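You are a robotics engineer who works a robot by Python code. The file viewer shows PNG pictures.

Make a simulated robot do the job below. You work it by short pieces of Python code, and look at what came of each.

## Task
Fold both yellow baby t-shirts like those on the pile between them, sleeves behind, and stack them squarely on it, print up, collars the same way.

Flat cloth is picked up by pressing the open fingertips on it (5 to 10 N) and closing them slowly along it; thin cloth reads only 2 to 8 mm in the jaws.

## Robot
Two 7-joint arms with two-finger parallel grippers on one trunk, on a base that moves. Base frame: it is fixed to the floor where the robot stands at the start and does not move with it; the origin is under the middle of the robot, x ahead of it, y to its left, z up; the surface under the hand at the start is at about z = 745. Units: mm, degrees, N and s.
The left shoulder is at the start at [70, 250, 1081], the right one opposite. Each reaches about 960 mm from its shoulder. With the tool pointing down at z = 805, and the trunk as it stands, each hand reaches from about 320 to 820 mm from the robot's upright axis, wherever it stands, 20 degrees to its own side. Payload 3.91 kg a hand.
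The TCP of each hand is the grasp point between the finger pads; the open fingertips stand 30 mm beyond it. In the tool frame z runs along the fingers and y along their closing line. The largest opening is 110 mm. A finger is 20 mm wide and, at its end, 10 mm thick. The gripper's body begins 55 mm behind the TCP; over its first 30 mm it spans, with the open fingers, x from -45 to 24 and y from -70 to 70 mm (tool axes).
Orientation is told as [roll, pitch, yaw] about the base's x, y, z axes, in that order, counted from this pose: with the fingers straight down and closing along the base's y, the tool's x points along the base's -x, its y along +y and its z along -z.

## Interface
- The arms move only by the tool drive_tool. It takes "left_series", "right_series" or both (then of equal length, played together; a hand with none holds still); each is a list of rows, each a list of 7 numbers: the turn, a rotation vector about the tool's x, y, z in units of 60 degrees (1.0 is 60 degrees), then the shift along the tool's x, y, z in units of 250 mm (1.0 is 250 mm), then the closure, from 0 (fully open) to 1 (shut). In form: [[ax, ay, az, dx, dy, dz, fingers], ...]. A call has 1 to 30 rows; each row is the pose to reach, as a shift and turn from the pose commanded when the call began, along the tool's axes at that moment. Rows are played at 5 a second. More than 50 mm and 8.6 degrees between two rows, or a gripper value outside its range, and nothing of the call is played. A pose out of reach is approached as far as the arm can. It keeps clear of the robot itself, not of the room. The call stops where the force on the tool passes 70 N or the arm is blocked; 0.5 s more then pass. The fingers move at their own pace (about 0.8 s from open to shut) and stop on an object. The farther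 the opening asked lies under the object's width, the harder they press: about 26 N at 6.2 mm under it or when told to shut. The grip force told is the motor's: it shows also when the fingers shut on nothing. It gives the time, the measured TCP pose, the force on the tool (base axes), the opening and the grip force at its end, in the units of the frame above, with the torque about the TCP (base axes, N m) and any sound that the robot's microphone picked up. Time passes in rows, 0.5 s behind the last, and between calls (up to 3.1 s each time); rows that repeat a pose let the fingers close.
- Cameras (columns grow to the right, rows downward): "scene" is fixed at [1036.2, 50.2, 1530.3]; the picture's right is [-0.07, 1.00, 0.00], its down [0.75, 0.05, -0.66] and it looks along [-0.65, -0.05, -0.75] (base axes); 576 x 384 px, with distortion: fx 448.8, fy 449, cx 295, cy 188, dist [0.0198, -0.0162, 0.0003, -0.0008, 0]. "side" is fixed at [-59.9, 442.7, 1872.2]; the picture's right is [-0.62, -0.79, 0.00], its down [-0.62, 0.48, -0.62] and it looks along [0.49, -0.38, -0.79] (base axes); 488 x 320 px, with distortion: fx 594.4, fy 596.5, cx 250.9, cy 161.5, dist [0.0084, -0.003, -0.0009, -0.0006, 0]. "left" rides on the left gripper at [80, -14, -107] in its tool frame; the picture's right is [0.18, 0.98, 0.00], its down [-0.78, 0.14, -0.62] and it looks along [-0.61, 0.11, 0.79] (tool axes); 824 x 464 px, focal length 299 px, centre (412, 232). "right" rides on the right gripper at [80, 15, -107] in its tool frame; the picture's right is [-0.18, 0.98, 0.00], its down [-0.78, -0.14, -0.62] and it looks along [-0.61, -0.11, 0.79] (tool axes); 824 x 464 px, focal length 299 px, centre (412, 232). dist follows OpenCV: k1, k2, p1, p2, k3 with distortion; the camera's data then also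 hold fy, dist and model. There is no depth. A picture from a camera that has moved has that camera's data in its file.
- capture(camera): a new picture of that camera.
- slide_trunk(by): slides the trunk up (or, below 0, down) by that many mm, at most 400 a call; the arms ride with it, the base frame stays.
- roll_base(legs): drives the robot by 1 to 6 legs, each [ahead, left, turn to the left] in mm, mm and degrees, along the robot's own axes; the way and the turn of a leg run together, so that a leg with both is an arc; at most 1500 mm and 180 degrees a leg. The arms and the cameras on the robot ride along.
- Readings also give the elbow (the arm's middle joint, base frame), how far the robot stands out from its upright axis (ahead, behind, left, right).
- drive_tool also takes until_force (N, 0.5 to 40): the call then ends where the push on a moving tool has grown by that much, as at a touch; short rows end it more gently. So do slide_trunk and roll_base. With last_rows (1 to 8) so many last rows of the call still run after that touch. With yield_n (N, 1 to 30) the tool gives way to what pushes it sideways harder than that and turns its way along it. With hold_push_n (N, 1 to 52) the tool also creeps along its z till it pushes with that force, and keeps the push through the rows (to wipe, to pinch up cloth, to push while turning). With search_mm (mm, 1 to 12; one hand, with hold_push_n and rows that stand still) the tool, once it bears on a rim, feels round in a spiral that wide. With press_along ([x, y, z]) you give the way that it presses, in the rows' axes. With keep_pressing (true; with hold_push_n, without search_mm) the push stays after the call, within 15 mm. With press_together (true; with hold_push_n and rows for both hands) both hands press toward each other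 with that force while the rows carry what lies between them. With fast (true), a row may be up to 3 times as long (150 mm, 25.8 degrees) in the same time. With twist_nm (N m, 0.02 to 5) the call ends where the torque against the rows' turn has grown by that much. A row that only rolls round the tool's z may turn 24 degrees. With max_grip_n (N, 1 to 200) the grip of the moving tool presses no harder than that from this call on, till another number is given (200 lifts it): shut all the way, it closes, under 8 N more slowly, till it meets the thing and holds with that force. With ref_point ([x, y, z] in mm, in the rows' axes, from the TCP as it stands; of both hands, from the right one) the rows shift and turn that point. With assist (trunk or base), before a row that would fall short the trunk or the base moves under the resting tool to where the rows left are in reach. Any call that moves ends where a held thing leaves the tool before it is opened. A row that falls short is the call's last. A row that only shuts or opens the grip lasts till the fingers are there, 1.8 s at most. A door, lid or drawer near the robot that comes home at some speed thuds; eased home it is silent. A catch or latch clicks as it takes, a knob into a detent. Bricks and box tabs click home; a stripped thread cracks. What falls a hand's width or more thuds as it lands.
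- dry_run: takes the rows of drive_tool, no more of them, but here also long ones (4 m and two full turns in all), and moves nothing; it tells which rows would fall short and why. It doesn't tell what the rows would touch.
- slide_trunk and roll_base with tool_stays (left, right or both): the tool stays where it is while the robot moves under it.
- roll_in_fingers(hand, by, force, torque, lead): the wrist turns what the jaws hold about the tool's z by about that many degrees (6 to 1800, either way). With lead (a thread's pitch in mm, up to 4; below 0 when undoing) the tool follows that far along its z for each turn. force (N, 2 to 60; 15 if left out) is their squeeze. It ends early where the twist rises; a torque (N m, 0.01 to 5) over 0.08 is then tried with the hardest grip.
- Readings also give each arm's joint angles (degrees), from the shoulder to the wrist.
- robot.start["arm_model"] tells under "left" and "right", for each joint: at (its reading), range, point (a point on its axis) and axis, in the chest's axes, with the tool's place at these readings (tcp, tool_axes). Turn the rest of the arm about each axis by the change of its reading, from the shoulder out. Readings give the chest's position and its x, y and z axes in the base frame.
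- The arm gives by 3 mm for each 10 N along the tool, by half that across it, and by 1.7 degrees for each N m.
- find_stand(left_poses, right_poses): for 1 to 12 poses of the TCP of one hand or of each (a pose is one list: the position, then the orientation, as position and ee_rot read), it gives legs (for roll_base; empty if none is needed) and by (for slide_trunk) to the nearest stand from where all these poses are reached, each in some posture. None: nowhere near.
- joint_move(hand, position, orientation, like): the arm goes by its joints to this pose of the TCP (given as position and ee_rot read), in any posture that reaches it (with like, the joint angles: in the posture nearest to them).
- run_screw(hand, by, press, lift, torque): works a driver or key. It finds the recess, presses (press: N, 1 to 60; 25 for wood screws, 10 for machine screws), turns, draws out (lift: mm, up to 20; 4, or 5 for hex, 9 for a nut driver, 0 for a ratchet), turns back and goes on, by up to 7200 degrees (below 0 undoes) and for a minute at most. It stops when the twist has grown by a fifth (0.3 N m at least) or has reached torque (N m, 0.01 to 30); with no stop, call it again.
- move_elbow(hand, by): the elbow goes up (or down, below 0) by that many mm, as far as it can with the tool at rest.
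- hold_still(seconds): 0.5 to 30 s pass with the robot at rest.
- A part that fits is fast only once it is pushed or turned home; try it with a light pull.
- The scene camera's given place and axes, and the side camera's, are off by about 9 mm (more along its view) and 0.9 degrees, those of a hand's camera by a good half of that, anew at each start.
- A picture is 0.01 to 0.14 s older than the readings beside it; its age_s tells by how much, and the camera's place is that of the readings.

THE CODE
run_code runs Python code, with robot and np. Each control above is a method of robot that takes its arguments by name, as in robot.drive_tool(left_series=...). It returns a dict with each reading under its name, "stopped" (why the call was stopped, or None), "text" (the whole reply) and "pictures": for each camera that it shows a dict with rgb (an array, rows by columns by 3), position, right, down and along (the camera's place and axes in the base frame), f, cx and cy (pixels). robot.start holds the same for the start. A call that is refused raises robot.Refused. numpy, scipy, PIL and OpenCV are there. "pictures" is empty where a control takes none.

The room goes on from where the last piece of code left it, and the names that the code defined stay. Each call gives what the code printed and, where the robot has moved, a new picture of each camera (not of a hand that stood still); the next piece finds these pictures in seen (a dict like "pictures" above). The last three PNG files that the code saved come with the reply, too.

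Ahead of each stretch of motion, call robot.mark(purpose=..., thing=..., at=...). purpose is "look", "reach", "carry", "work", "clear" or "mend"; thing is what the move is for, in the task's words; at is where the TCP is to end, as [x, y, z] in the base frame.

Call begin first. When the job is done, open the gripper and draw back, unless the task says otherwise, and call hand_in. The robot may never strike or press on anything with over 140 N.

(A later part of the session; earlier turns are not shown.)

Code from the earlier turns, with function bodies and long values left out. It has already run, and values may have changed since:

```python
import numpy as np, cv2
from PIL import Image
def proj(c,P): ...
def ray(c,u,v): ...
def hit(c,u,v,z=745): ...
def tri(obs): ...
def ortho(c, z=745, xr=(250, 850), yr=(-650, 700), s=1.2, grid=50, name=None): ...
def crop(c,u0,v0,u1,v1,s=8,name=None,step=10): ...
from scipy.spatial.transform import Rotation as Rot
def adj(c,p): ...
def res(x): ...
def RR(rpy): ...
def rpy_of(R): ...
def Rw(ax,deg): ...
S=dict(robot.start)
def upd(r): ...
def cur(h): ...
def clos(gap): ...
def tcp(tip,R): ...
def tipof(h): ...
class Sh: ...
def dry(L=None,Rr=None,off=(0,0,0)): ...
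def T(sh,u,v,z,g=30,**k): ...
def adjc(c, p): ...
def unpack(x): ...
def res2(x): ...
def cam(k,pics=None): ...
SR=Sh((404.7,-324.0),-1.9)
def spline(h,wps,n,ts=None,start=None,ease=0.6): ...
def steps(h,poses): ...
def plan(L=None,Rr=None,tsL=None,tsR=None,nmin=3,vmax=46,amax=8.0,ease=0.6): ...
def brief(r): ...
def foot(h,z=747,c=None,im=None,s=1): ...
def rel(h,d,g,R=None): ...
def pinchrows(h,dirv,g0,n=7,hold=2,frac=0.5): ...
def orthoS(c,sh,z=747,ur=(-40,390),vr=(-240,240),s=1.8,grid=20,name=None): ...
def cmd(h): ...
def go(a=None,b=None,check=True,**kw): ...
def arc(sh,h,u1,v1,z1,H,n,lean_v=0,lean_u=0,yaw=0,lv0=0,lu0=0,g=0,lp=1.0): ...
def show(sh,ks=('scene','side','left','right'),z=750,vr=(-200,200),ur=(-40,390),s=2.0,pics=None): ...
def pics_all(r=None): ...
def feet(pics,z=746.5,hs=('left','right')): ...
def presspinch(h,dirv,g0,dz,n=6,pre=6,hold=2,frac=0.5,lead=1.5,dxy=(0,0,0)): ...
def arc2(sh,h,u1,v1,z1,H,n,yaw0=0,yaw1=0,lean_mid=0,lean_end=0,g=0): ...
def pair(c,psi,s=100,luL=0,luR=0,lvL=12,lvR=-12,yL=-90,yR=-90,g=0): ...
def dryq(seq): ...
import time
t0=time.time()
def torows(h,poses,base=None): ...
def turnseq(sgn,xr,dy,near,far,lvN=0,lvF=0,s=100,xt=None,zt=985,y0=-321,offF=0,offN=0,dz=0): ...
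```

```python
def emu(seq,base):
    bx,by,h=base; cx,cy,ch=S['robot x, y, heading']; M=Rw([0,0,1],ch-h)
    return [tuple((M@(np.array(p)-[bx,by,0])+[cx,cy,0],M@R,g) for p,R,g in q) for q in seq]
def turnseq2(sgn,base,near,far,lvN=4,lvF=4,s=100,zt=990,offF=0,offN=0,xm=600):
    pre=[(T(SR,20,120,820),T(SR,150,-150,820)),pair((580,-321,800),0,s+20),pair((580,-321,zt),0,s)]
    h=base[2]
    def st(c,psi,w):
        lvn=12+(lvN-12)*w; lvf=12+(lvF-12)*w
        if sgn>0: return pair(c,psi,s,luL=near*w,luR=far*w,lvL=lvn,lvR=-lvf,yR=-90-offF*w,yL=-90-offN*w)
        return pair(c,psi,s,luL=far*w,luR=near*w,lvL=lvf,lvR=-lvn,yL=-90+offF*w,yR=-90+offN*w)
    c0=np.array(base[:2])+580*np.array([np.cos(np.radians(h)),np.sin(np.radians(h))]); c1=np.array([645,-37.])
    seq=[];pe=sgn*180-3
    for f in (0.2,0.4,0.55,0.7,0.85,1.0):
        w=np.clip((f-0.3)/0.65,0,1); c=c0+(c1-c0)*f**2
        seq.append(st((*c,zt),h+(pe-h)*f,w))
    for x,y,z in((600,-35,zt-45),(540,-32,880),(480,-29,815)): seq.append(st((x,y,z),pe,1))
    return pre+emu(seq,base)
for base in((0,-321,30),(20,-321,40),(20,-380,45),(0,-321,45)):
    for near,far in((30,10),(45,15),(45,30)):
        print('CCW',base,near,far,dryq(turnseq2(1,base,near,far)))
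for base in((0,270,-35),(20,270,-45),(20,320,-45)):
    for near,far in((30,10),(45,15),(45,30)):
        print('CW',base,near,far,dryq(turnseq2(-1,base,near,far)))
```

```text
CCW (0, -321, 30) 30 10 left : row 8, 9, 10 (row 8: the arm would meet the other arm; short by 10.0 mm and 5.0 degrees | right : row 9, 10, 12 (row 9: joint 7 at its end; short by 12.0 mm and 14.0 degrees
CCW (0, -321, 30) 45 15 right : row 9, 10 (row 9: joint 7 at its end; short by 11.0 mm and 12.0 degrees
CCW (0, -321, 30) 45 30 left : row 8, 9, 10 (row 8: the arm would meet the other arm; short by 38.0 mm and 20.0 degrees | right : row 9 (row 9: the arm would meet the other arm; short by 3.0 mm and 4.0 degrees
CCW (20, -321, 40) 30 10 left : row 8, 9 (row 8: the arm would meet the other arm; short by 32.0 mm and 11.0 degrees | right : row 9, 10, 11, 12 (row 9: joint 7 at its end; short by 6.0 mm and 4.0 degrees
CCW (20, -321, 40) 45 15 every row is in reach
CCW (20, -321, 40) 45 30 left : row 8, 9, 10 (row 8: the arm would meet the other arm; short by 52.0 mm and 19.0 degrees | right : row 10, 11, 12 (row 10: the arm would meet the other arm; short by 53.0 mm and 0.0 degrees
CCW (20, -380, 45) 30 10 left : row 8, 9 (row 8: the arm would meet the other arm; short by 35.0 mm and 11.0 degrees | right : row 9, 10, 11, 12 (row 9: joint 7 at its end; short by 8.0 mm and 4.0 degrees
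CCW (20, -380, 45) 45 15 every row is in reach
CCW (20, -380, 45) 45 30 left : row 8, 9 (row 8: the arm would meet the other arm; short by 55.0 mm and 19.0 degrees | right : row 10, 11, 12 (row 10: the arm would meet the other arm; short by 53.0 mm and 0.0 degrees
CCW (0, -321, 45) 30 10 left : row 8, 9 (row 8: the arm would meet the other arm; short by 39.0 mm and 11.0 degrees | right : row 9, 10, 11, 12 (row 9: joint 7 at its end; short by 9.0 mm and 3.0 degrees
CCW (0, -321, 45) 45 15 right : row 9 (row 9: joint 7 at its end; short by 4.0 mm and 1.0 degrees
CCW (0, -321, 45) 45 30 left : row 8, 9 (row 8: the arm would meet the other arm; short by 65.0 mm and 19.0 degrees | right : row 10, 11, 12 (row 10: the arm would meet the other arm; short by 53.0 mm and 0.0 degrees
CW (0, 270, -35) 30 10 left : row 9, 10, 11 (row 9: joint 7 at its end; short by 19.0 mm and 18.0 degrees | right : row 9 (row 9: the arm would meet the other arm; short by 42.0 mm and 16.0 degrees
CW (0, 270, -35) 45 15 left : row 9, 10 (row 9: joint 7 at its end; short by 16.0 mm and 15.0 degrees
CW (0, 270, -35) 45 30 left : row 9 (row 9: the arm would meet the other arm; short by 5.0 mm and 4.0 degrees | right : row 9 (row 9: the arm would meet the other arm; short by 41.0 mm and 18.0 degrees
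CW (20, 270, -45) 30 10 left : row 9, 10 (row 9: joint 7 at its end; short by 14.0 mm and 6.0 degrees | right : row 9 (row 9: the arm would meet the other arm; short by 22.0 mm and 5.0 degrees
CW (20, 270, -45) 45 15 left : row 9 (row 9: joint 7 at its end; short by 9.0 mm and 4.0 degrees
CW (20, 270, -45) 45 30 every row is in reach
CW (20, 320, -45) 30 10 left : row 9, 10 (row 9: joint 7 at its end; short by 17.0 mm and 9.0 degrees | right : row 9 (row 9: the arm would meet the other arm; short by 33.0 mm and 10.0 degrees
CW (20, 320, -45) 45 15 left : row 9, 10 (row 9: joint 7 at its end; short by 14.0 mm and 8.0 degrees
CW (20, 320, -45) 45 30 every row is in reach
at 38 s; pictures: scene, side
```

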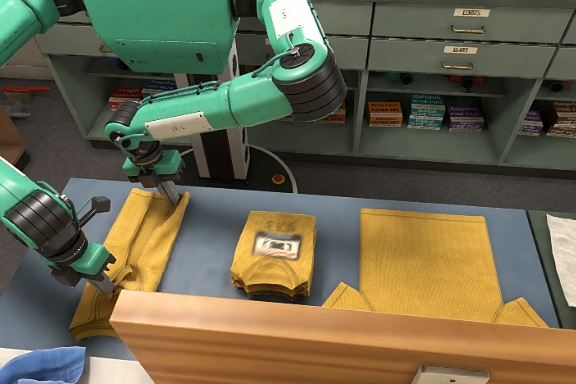

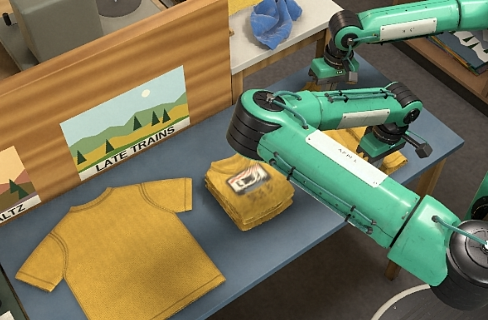

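```python
a=[T(SR,20,40,755,g=8,lean_v=-7),T(SR,19,34,754,g=14,lean_v=-3),T(SR,18,22,753.5,g=14),T(SR,18,8,753,g=14),T(SR,18,-4,754,g=14),T(SR,19,-9,765,g=16,yaw=-4)]
b=[T(SR,258,-20,762,g=8,yaw=-12,lean_v=-7),T(SR,257,-26,761,g=14,yaw=-13,lean_v=-3),T(SR,254,-38,760.5,g=14,yaw=-14),T(SR,251,-51,760,g=14,yaw=-15),T(SR,248,-62,761,g=14,yaw=-16),T(SR,242,-72,773,g=16,yaw=-20)]
a+=spline('left',[T(SR,22,30,800,g=26,yaw=-40,lean_v=6),T(SR,25,62,796,g=38,yaw=-80,lean_v=12),T(SR,25,56,772,g=38,yaw=-90,lean_v=12)],14,start=a[-1],ease=0.4)
b+=spline('right',[T(SR,170,-105,810,g=26,yaw=-45,lean_v=-6),T(SR,50,-80,800,g=38,yaw=-80,lean_v=-12),T(SR,25,-44,772,g=38,yaw=-90,lean_v=-12)],14,start=b[-1],ease=0.4)
print(len(a),steps('left',a),steps('right',b))
robot.mark(purpose="reach",thing="right yellow baby t-shirt: hem corners",at=[float(v) for v in b[-1][0]])
r=go(a,b)
if r: PC=pics_all(r); show(SR,pics=PC,z=751)
```

```text
20 (np.float64(14.008925726121905), 7.5930888800701855) (np.float64(22.611583083044245), 6.220014058250376)
t 42.8 stopped None
left tip [ 431.7 -268.8  771.9] rot [0.0, -11.7, -91.8] F [0.4, -0.4, -0.2] M [0.04, 0.07, 0.0] gap 36.9 gf 0.1 j [94.0, 33.1, -110.1, 123.5, 82.6, -61.6, -0.7]
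right tip [ 428.4 -368.9  772.5] rot [-0.3, 12.0, -92.2] F [0.1, 0.2, -0.1] M [-0.02, 0.01, 0.01] gap 36.9 gf 0.0 j [79.3, 34.6, -94.0, 123.9, -103.4, 74.6, 2.0]
left joints allow a turn about the tool's z of: [170.0, -170.0]
right joints allow a turn about the tool's z of: [180.0, -170.0]
at 43 s; pictures: scene, right, left, side, v0.png, v1.png
```

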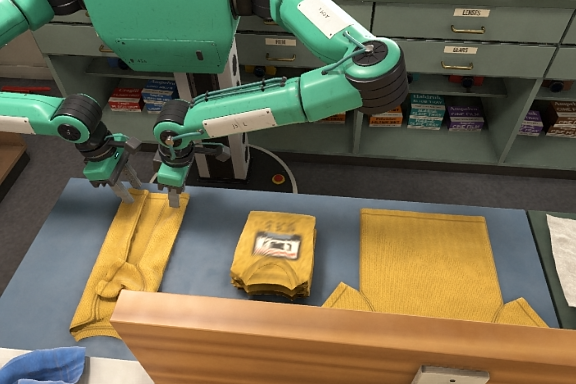

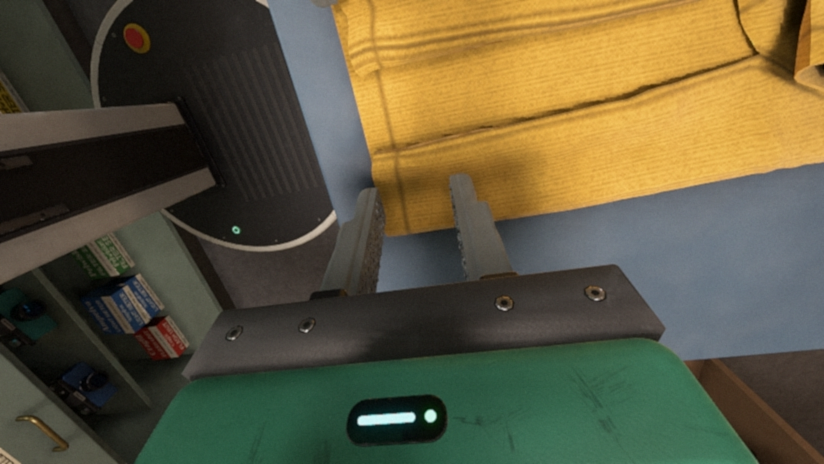

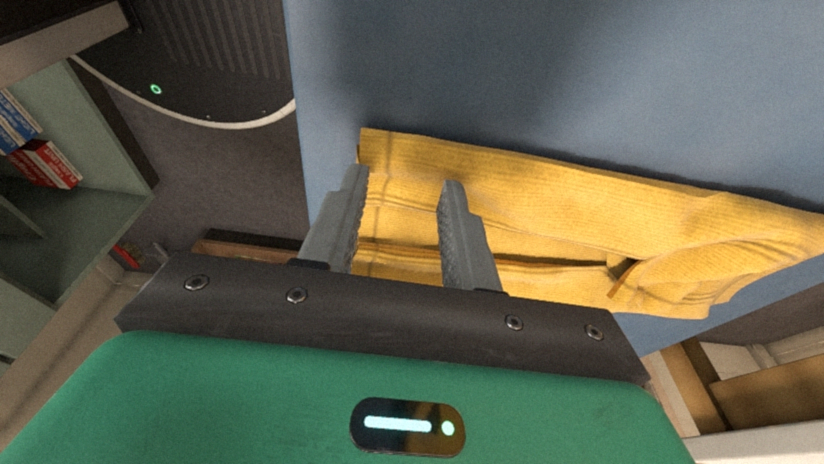

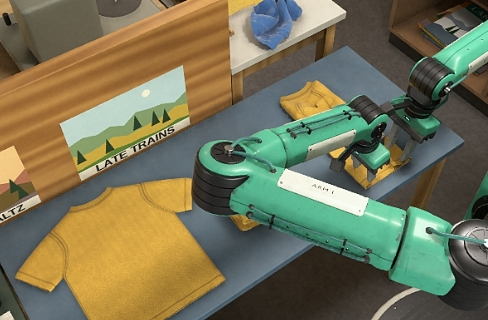

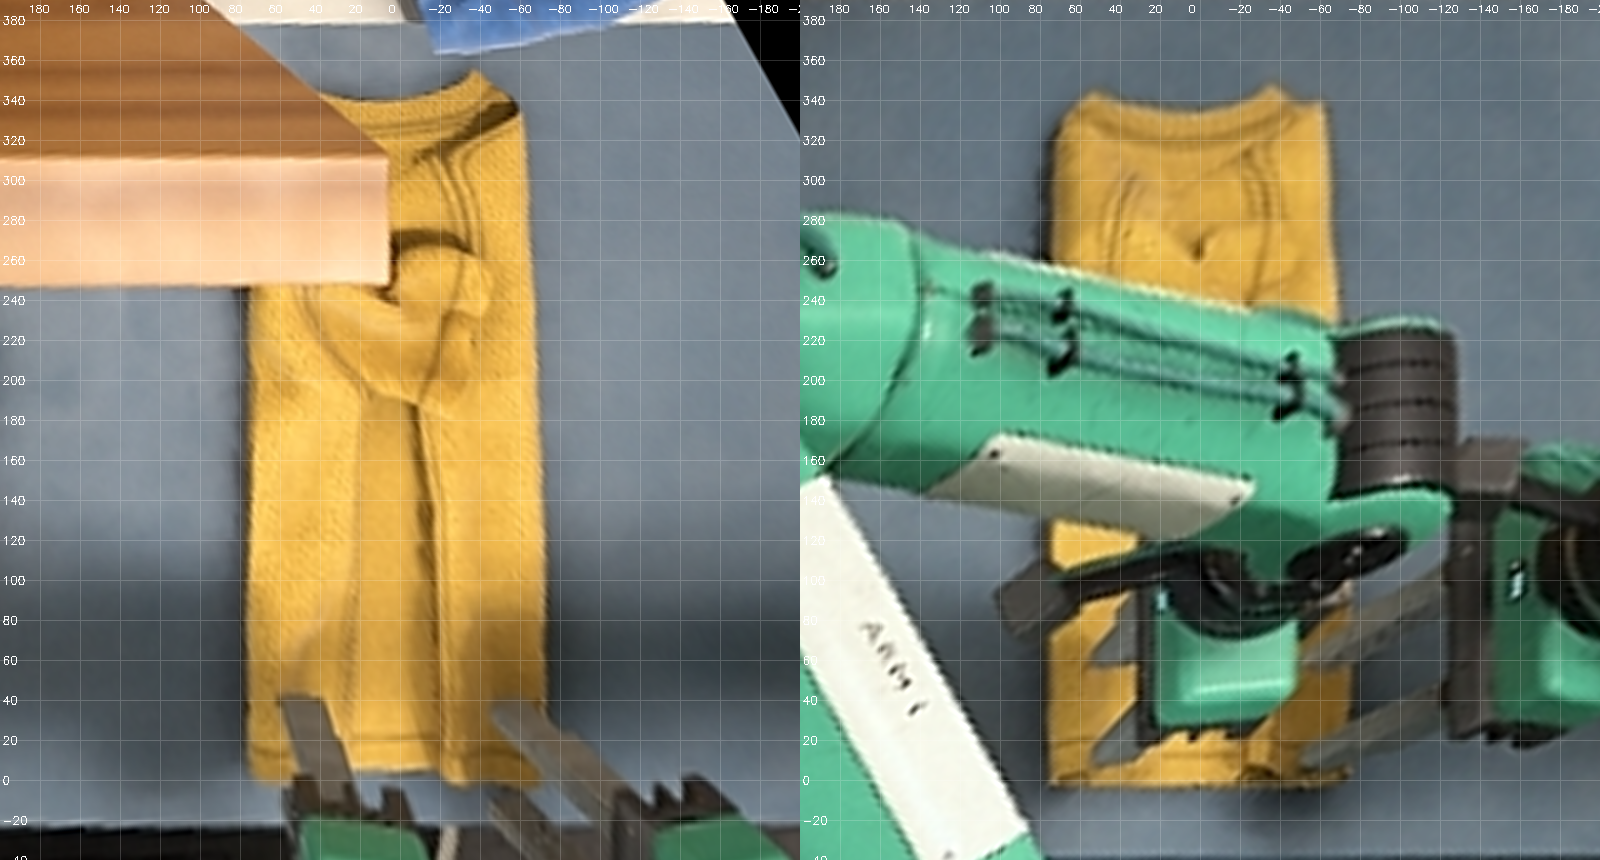

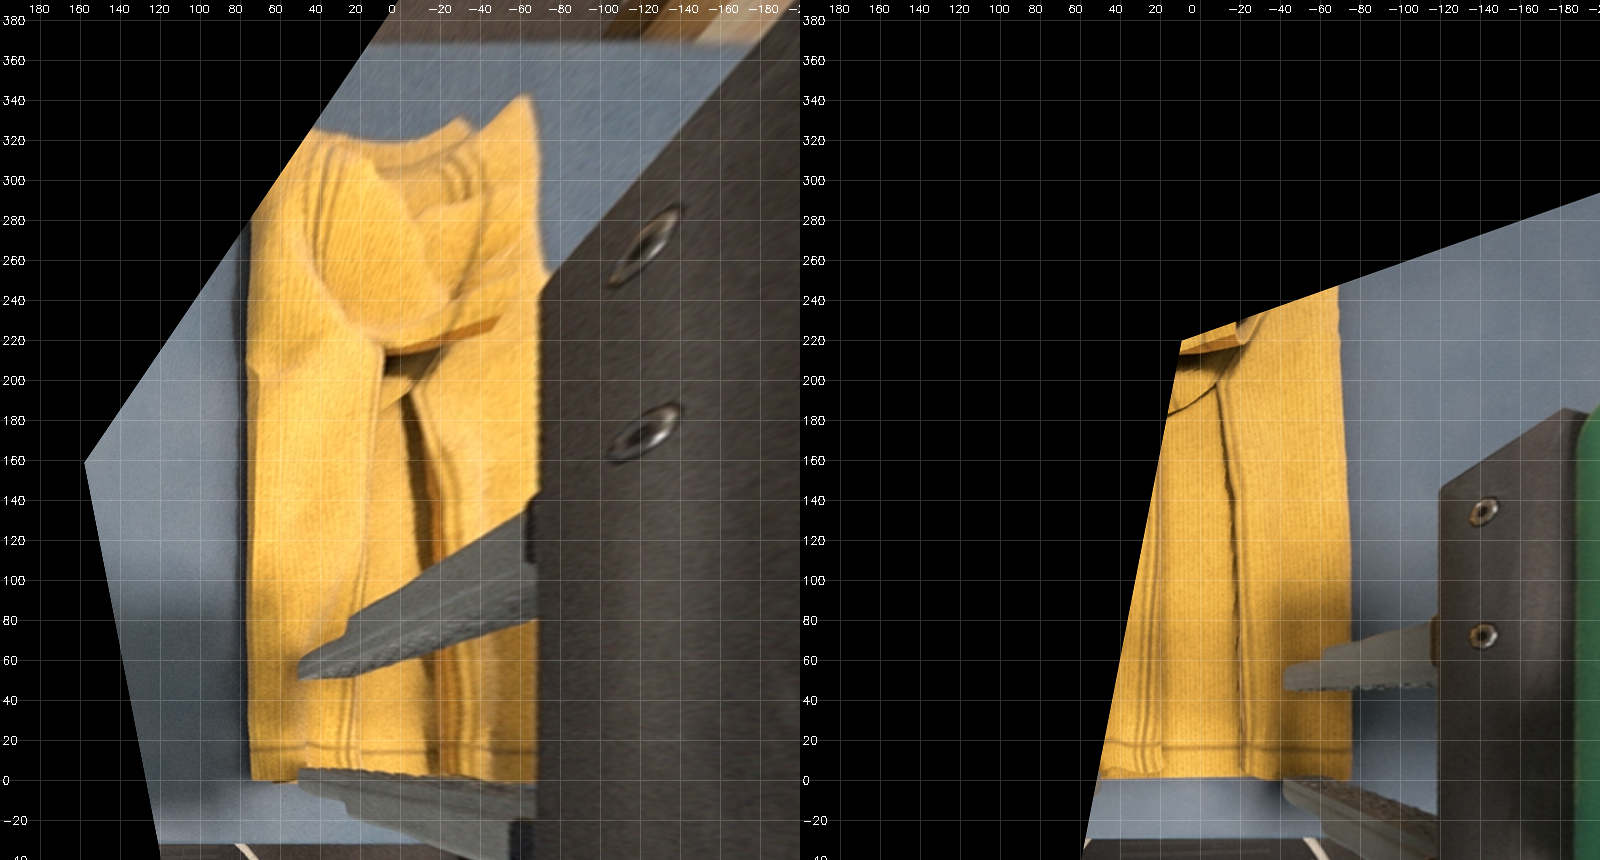

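```python
a=presspinch('left',SR.u,38,21,n=8,dxy=SR.v*1.0+SR.u*0.5);b=presspinch('right',SR.u,38,21.5,n=8,dxy=-SR.v*12+SR.u*0.5)
robot.mark(purpose="work",thing="right yellow baby t-shirt: pinch the hem corners",at=[446,-383,778])
r=go(a,b,check=False,hold_push_n=8)
PC=pics_all(r)
Image.fromarray(np.hstack([crop(PC['left']['rgb'],300,90,520,280,4),crop(PC['right']['rgb'],310,60,530,250,4)])).save('c1.png')
print(SR.inv(tipof('left')),SR.inv(tipof('right')))
```

```text
t 51.0 stopped None
left tip [ 449.4 -270.   748.3] rot [-0.3, -11.9, -91.8] F [-1.6, 0.6, 7.0] M [0.03, 0.03, 0.0] gap 4.7 gf 25.8 j [91.1, 32.4, -110.5, 119.2, 81.9, -60.4, -4.1]
right tip [ 445.8 -380.7  749.2] rot [-0.2, 12.0, -91.9] F [-0.6, 0.6, 9.6] M [0.01, 0.01, 0.02] gap 6.2 gf 10.1 j [77.2, 36.0, -94.9, 120.6, -104.7, 72.7, -2.7]
left joints allow a turn about the tool's z of: [170.0, -180.0]
right joints allow a turn about the tool's z of: [180.0, -170.0]
[ 42.932981    55.47589605 748.34513284] [ 42.95820003 -55.26874354 749.15575075]
at 51 s; pictures: scene, right, left, side, c1.png
```

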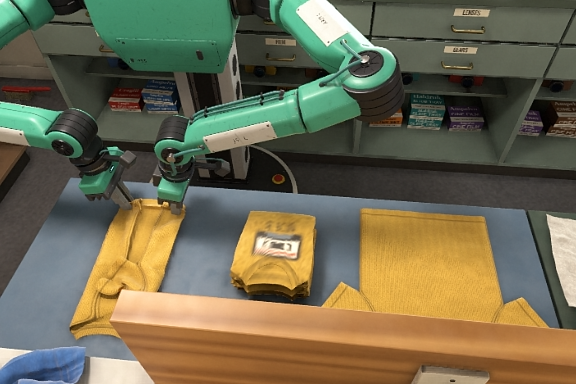

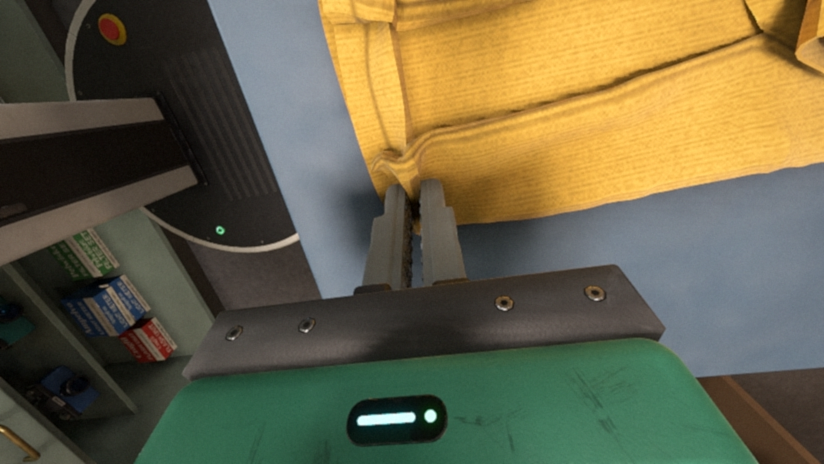

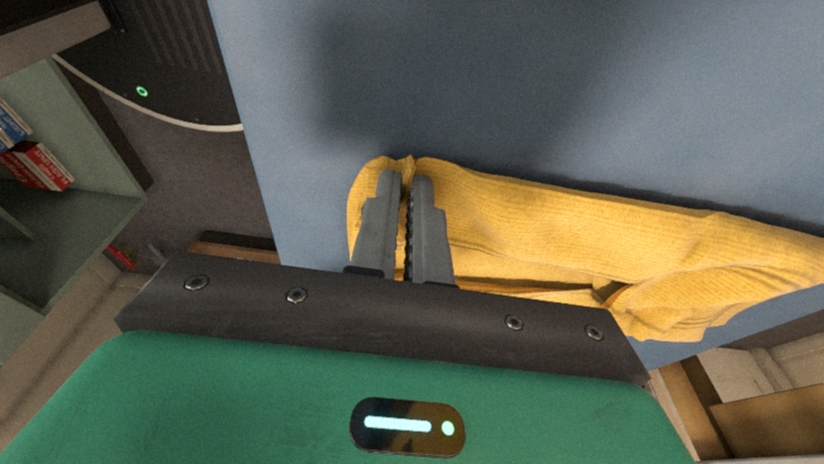

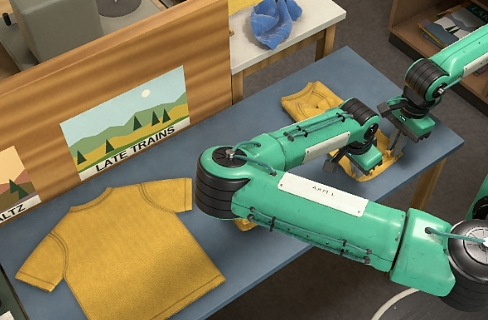

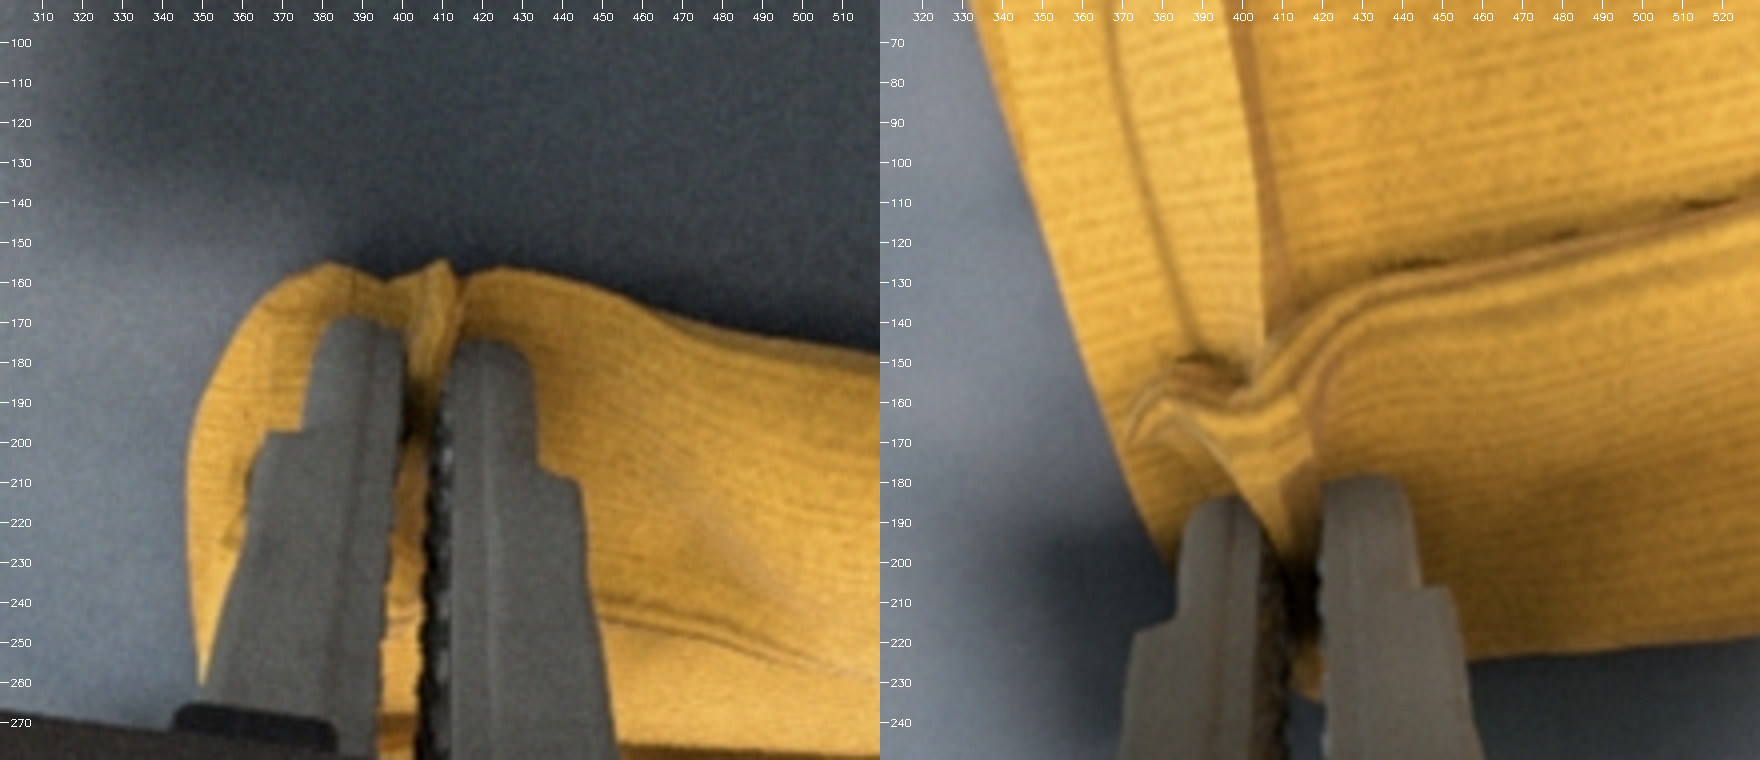

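```python
S['left_finger_gap']=0;S['right_finger_gap']=0
def hemway(sh,pts,vL0,vR0,vL1,vR1,lv=12):
    L=[];Rr=[];n=len(pts)
    for i,(u,z,lu) in enumerate(pts):
        w=(i+1)/n
        L.append(T(sh,u,vL0+(vL1-vL0)*w,z,g=0,yaw=-90,lean_v=lv,lean_u=lu)); Rr.append(T(sh,u,vR0+(vR1-vR0)*w,z,g=0,yaw=-90,lean_v=-lv,lean_u=lu))
    return L,Rr
L,Rr=hemway(SR,[(53,782,0),(85,828,3),(130,858,7),(175,864,12),(220,838,14),(260,803,12),(291,775,8)],55.5,-55.3,56,-49)
a,b=plan(L,Rr,nmin=16,ease=0.5); print(len(a),steps('left',a))
robot.mark(purpose="work",thing="right yellow baby t-shirt: fold the hem up to the shoulders",at=[float(v) for v in b[-1][0]])
r=go(a,b)
if r: PC=pics_all(r); show(SR,pics=PC,z=758,ur=(100,390),vr=(-140,140),s=2.8)
```

```text
16 (np.float64(27.116680192131444), 2.7070189095001775)
t 54.8 stopped None
left tip [ 697.2 -276.9  774.3] rot [-8.1, -11.9, -90.4] F [0.0, -0.4, -0.2] M [0.04, 0.03, -0.01] gap 4.5 gf 26.1 j [88.1, 15.9, -101.4, 62.7, 108.1, -75.8, -47.8]
right tip [ 694.2 -383.2  774.8] rot [-7.9, 11.5, -93.3] F [0.0, 0.2, 0.3] M [-0.02, 0.02, 0.02] gap 6.1 gf 10.2 j [80.9, 18.8, -87.4, 65.4, -84.3, 82.4, -42.3]
left joints allow a turn about the tool's z of: [120.0, -230.0]
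right joints allow a turn about the tool's z of: [220.0, -130.0]
at 55 s; pictures: scene, right, left, side, v0.png, v1.png
```

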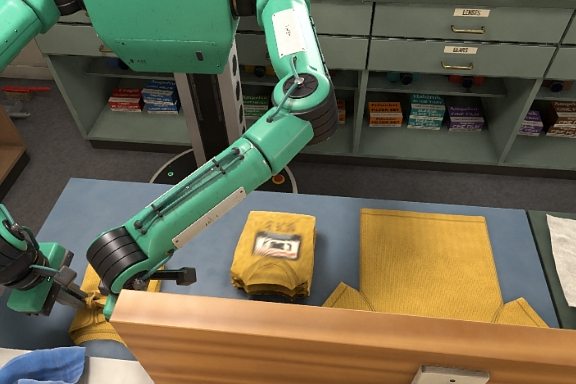

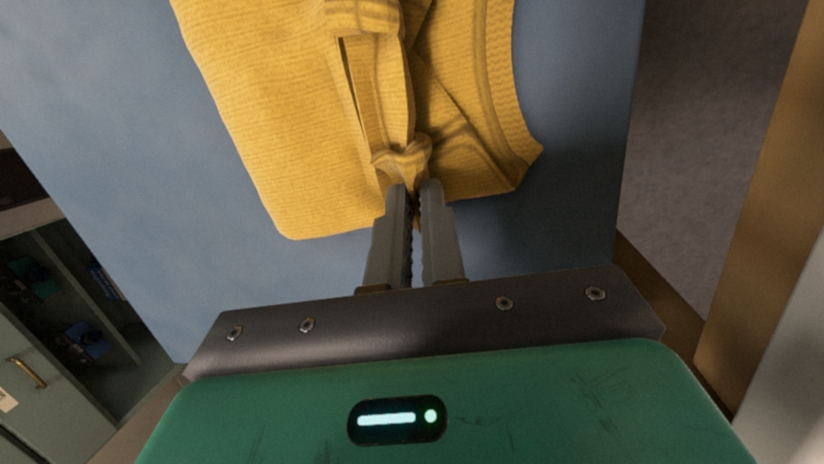

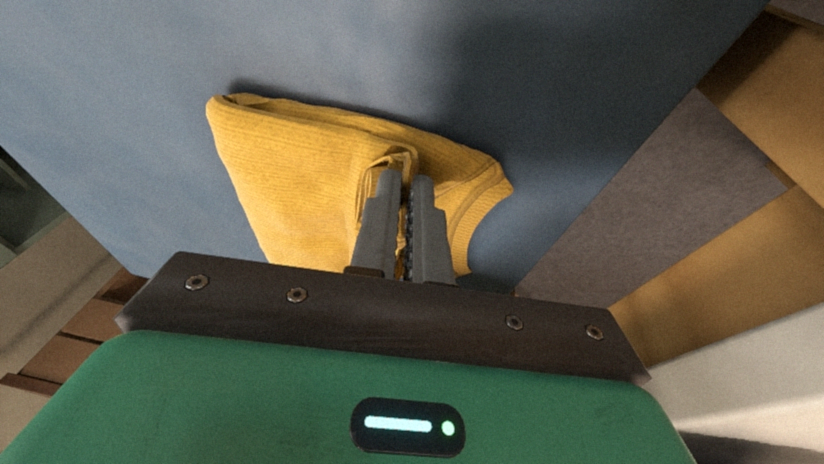

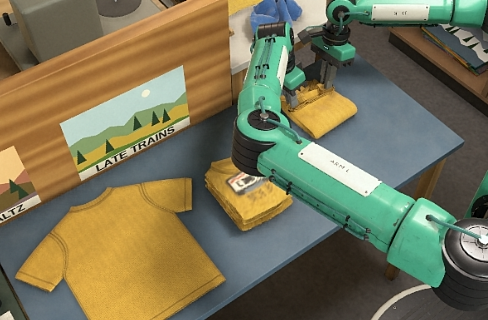

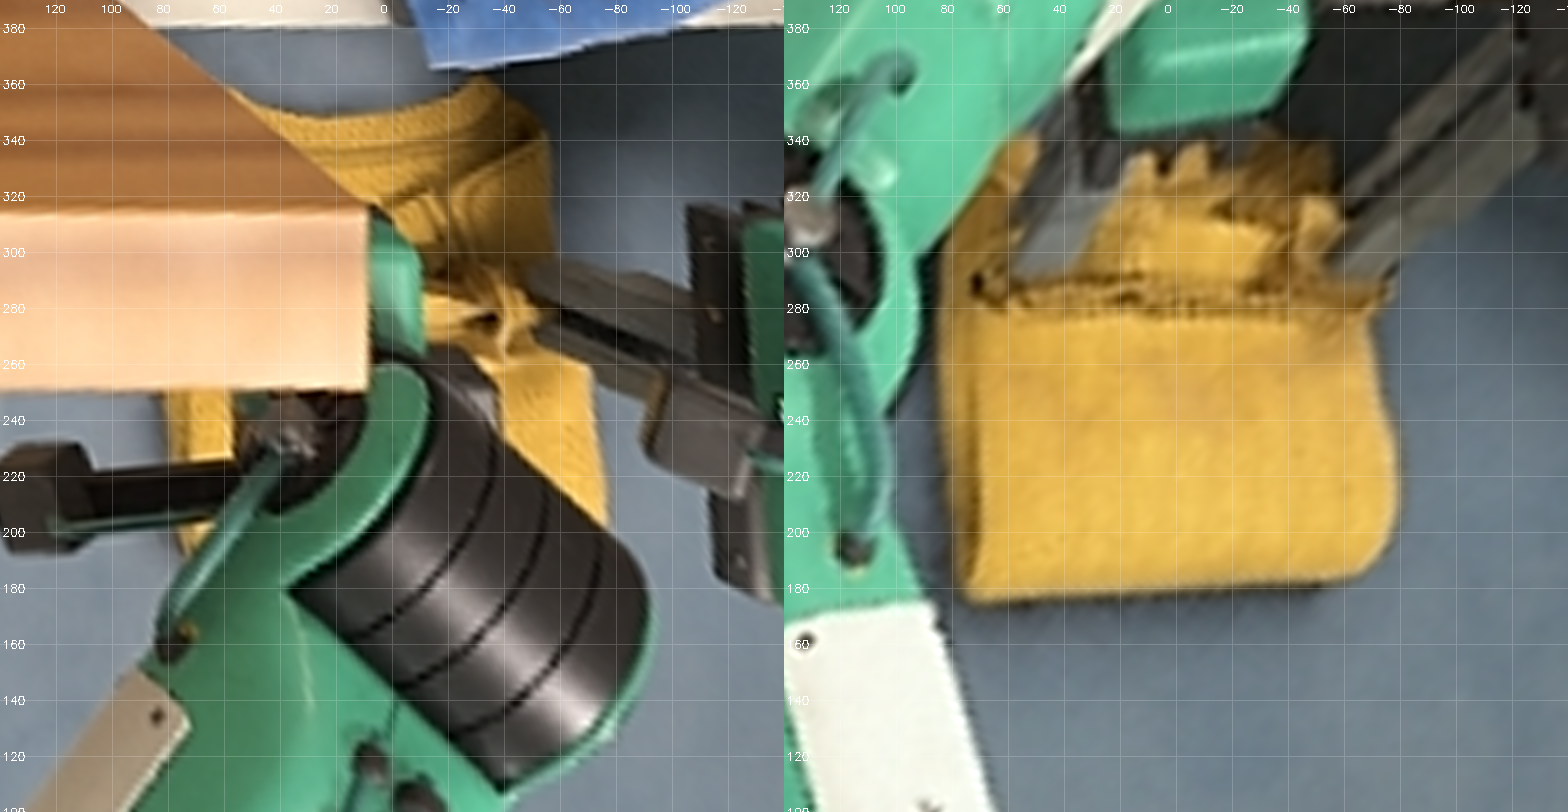

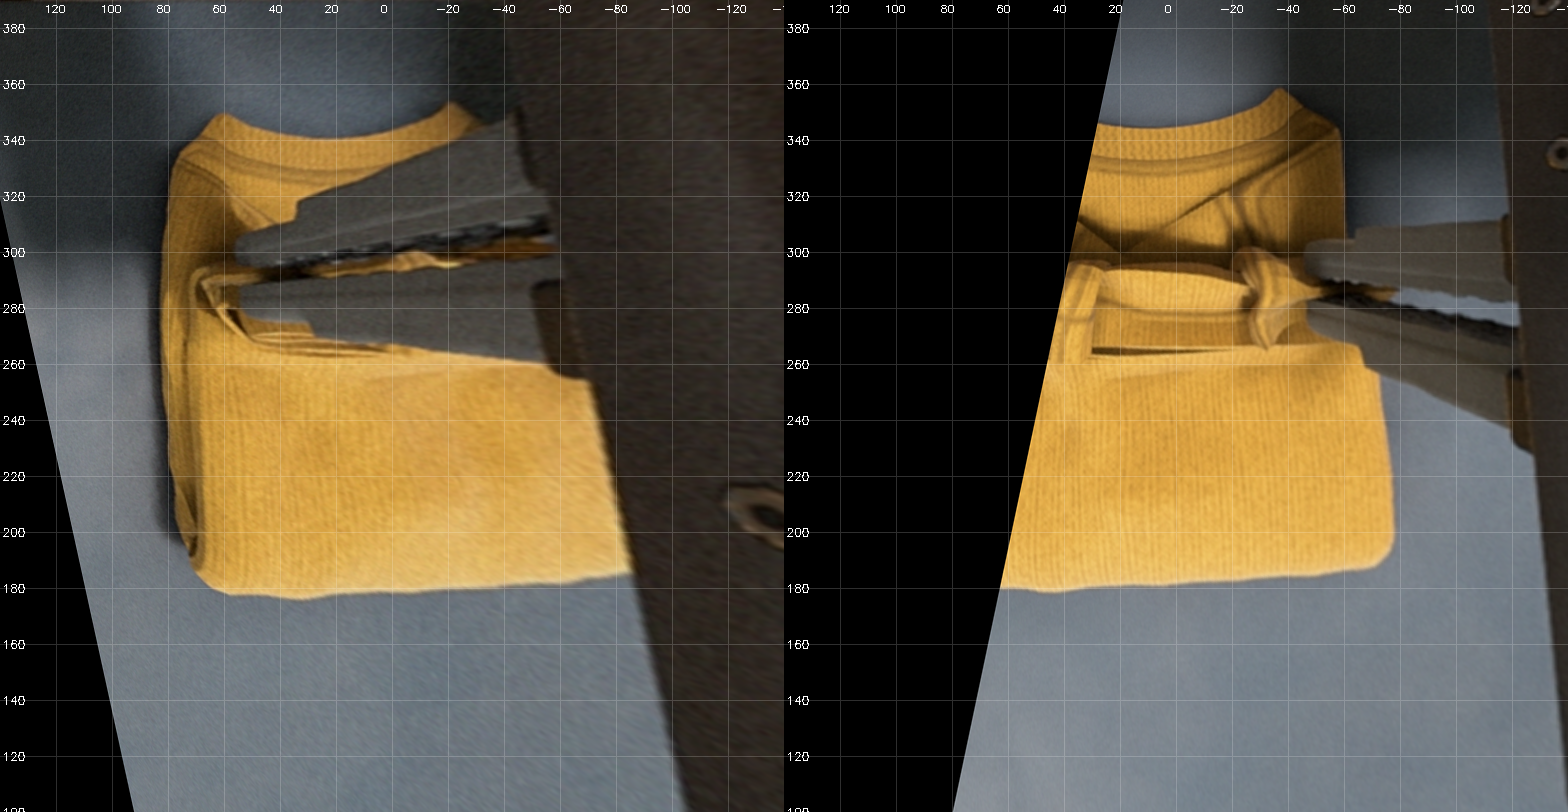

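```python
def both(sh,u,vL,vR,z,g,lu=0,du=0,lv=12,yaw=-90):
    return T(sh,u,vL,z,g=g,yaw=yaw,lean_v=lv,lean_u=lu),T(sh,u+du,vR,z,g=g,yaw=yaw,lean_v=-lv,lean_u=lu)
seq=[both(SR,295,57,-47,773,0,6,2),both(SR,300,58,-46,772,11,3,3),both(SR,307,58,-46,770.5,17,0,4),both(SR,320,59,-45,769,17,0,5),both(SR,334,59,-44,767,17,0,5),both(SR,348,60,-43,766,17,0,5),both(SR,356,60,-43,773,18,0,5)]
a=[q[0] for q in seq];b=[q[1] for q in seq]
W=[both(SR,335,59,-44,800,24,-3,5),both(SR,215,54,-48,806,36,-8,6),both(SR,190,53,-49,786,36,-8,6)]
a+=spline('left',[w[0] for w in W],8,start=a[-1],ease=0.5);b+=spline('right',[w[1] for w in W],8,start=b[-1],ease=0.5)
print(len(a),steps('left',a),steps('right',b))
robot.mark(purpose="reach",thing="right yellow baby t-shirt: folded edge",at=[float(v) for v in b[-1][0]])
r=go(a,b)
if r: PC=pics_all(r); show(SR,pics=PC,z=758,ur=(100,390),vr=(-140,140),s=2.8)
```

```text
15 (np.float64(32.709511123130234), 3.0002209841782523) (np.float64(32.527235676947434), 3.0002209841782523)
t 58.4 stopped None
left tip [ 596.1 -278.   786. ] rot [8.0, -11.7, -93.2] F [0.6, -0.2, -0.2] M [0.02, 0.07, 0.0] gap 35.4 gf 0.0 j [95.0, 28.0, -108.1, 100.3, 87.7, -59.9, -19.3]
right tip [ 598.9 -378.9  786.2] rot [7.9, 12.2, -90.5] F [0.1, 0.2, 0.0] M [-0.03, 0.02, 0.02] gap 36.1 gf 0.1 j [82.9, 31.3, -92.4, 100.8, -100.9, 71.0, -18.1]
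left joints allow a turn about the tool's z of: [150.0, -190.0]
right joints allow a turn about the tool's z of: [190.0, -150.0]
at 58 s; pictures: scene, right, left, side, v0.png, v1.png
```

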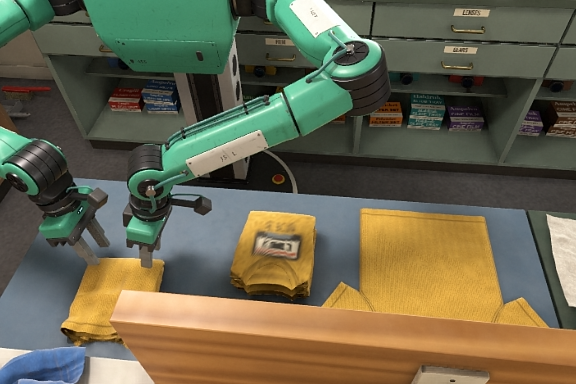

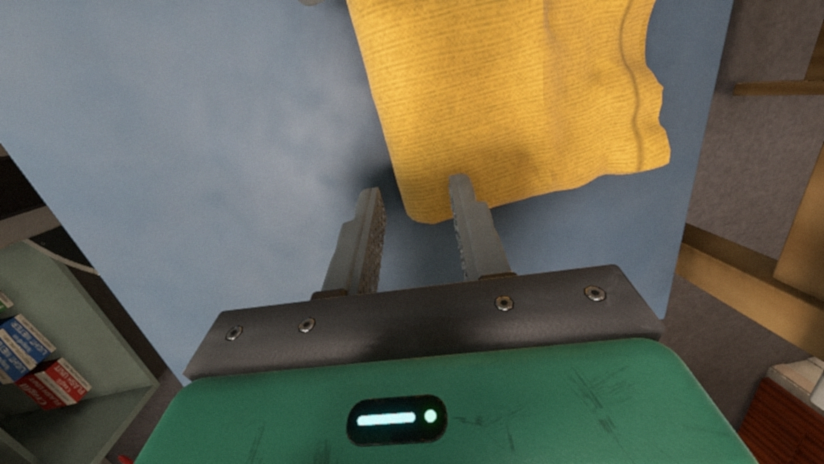

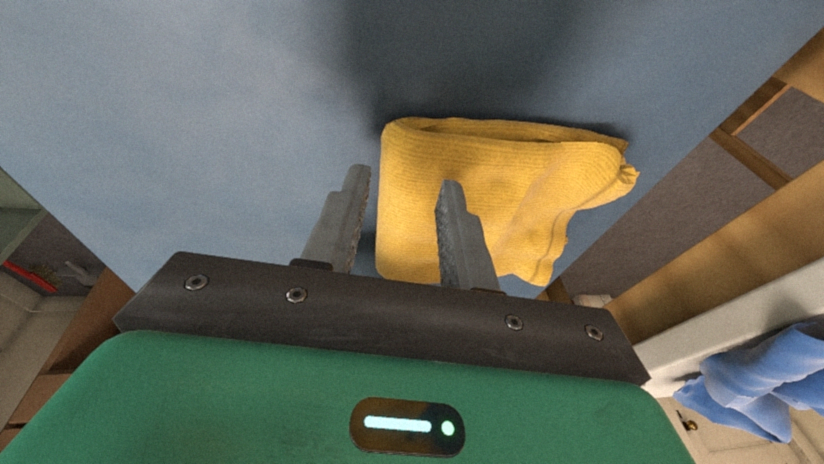

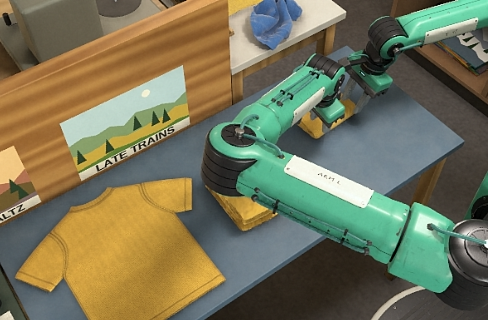

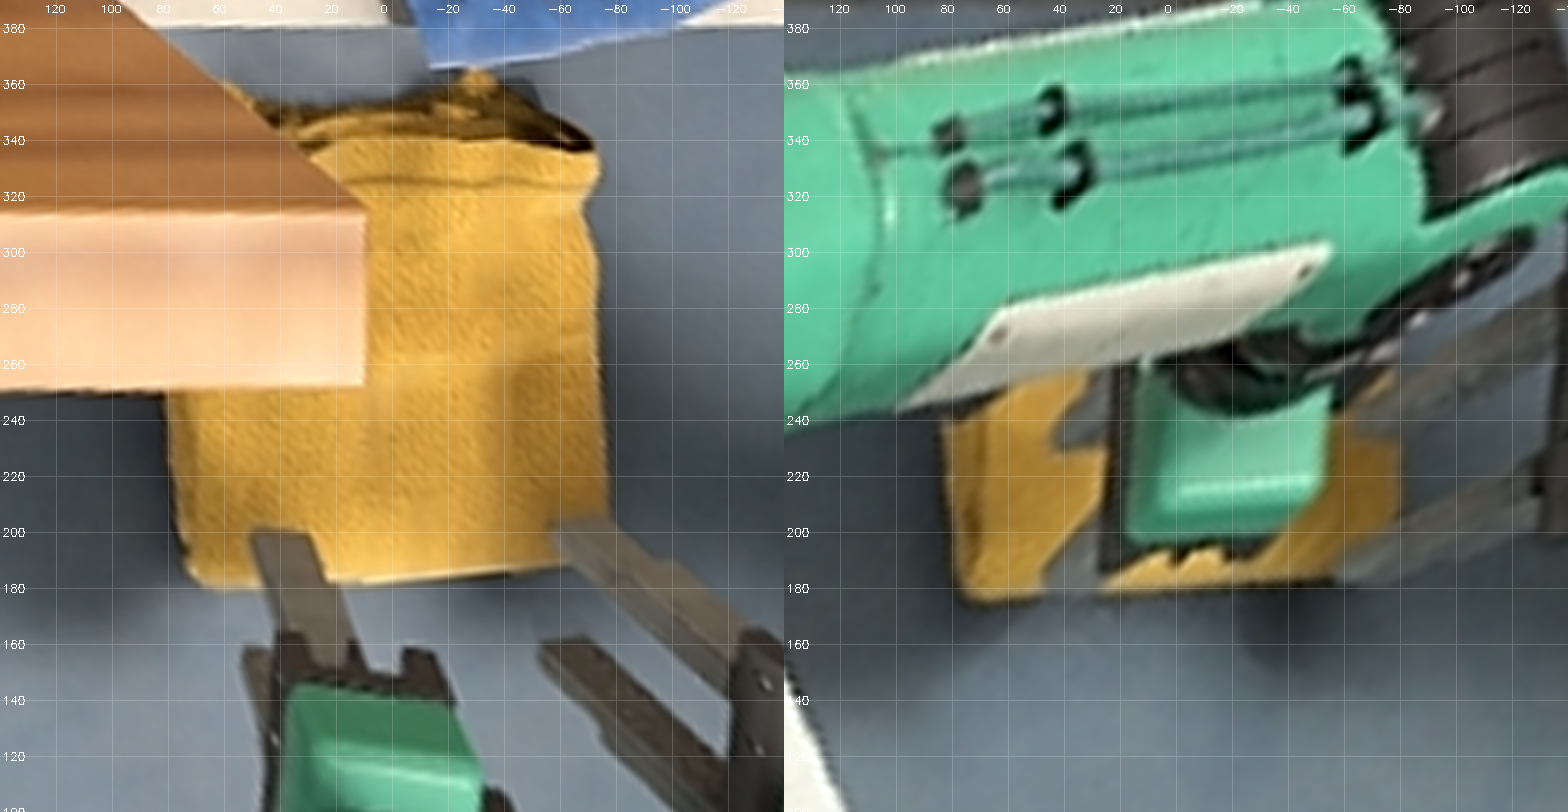

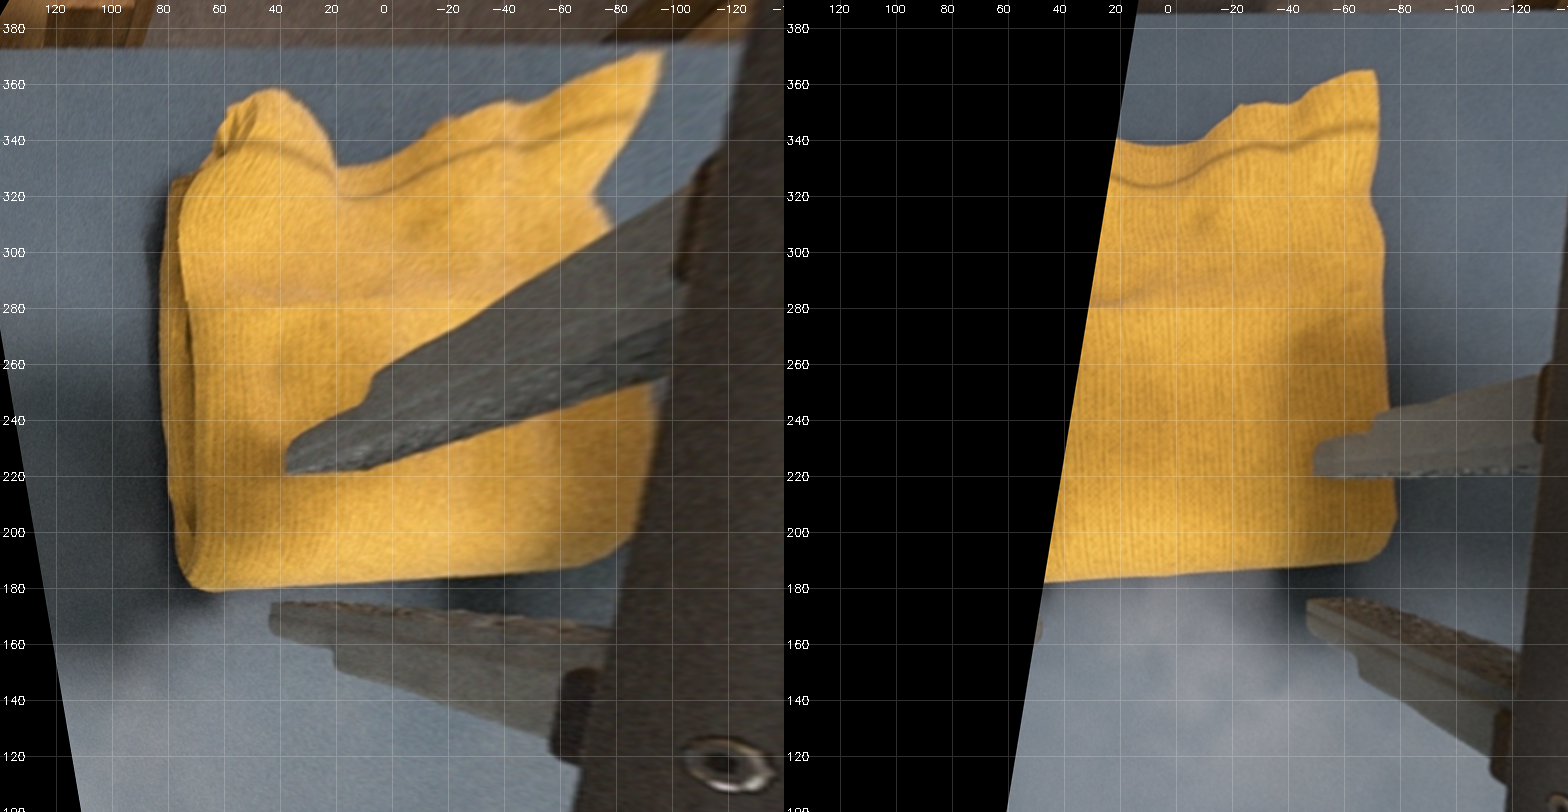

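```python
crop(PC['left']['rgb'],360,90,660,310,4,'c2.png')
a=presspinch('left',SR.u,36,33.5,n=7,pre=7,dxy=-SR.u*2+SR.v*0.5,frac=0.45,lead=1);b=presspinch('right',SR.u,36,33.5,n=7,pre=7,dxy=-SR.v*2,frac=0.45,lead=1)
robot.mark(purpose="work",thing="right yellow baby t-shirt: pinch the folded edge",at=[608,-386,778])
r=go(a,b,check=False,hold_push_n=8)
PC=pics_all(r)
Image.fromarray(np.hstack([crop(PC['left']['rgb'],300,90,520,280,4),crop(PC['right']['rgb'],310,60,530,250,4)])).save('c1.png')
print(SR.inv(tipof('left')),SR.inv(tipof('right')))
```

```text
t 62.3 stopped None
left tip [ 610.2 -279.7  749.5] rot [8.4, -11.7, -93.7] F [-0.6, -1.1, 7.8] M [-0.03, -0.04, -0.01] gap 7.2 gf 16.8 j [90.9, 26.5, -108.4, 96.0, 85.3, -57.9, -21.7]
right tip [ 613.3 -379.1  751.4] rot [8.4, 12.5, -90.2] F [-2.2, 1.0, 8.1] M [0.01, -0.01, 0.01] gap 7.7 gf 14.8 j [79.9, 30.2, -93.3, 96.8, -103.1, 68.0, -20.7]
left joints allow a turn about the tool's z of: [150.0, -190.0]
right joints allow a turn about the tool's z of: [200.0, -150.0]
[203.90285372  51.09990588 749.53845897] [210.31677746 -48.14518441 751.42532114]
at 62 s; pictures: scene, right, left, side, c2.png, c1.png
```

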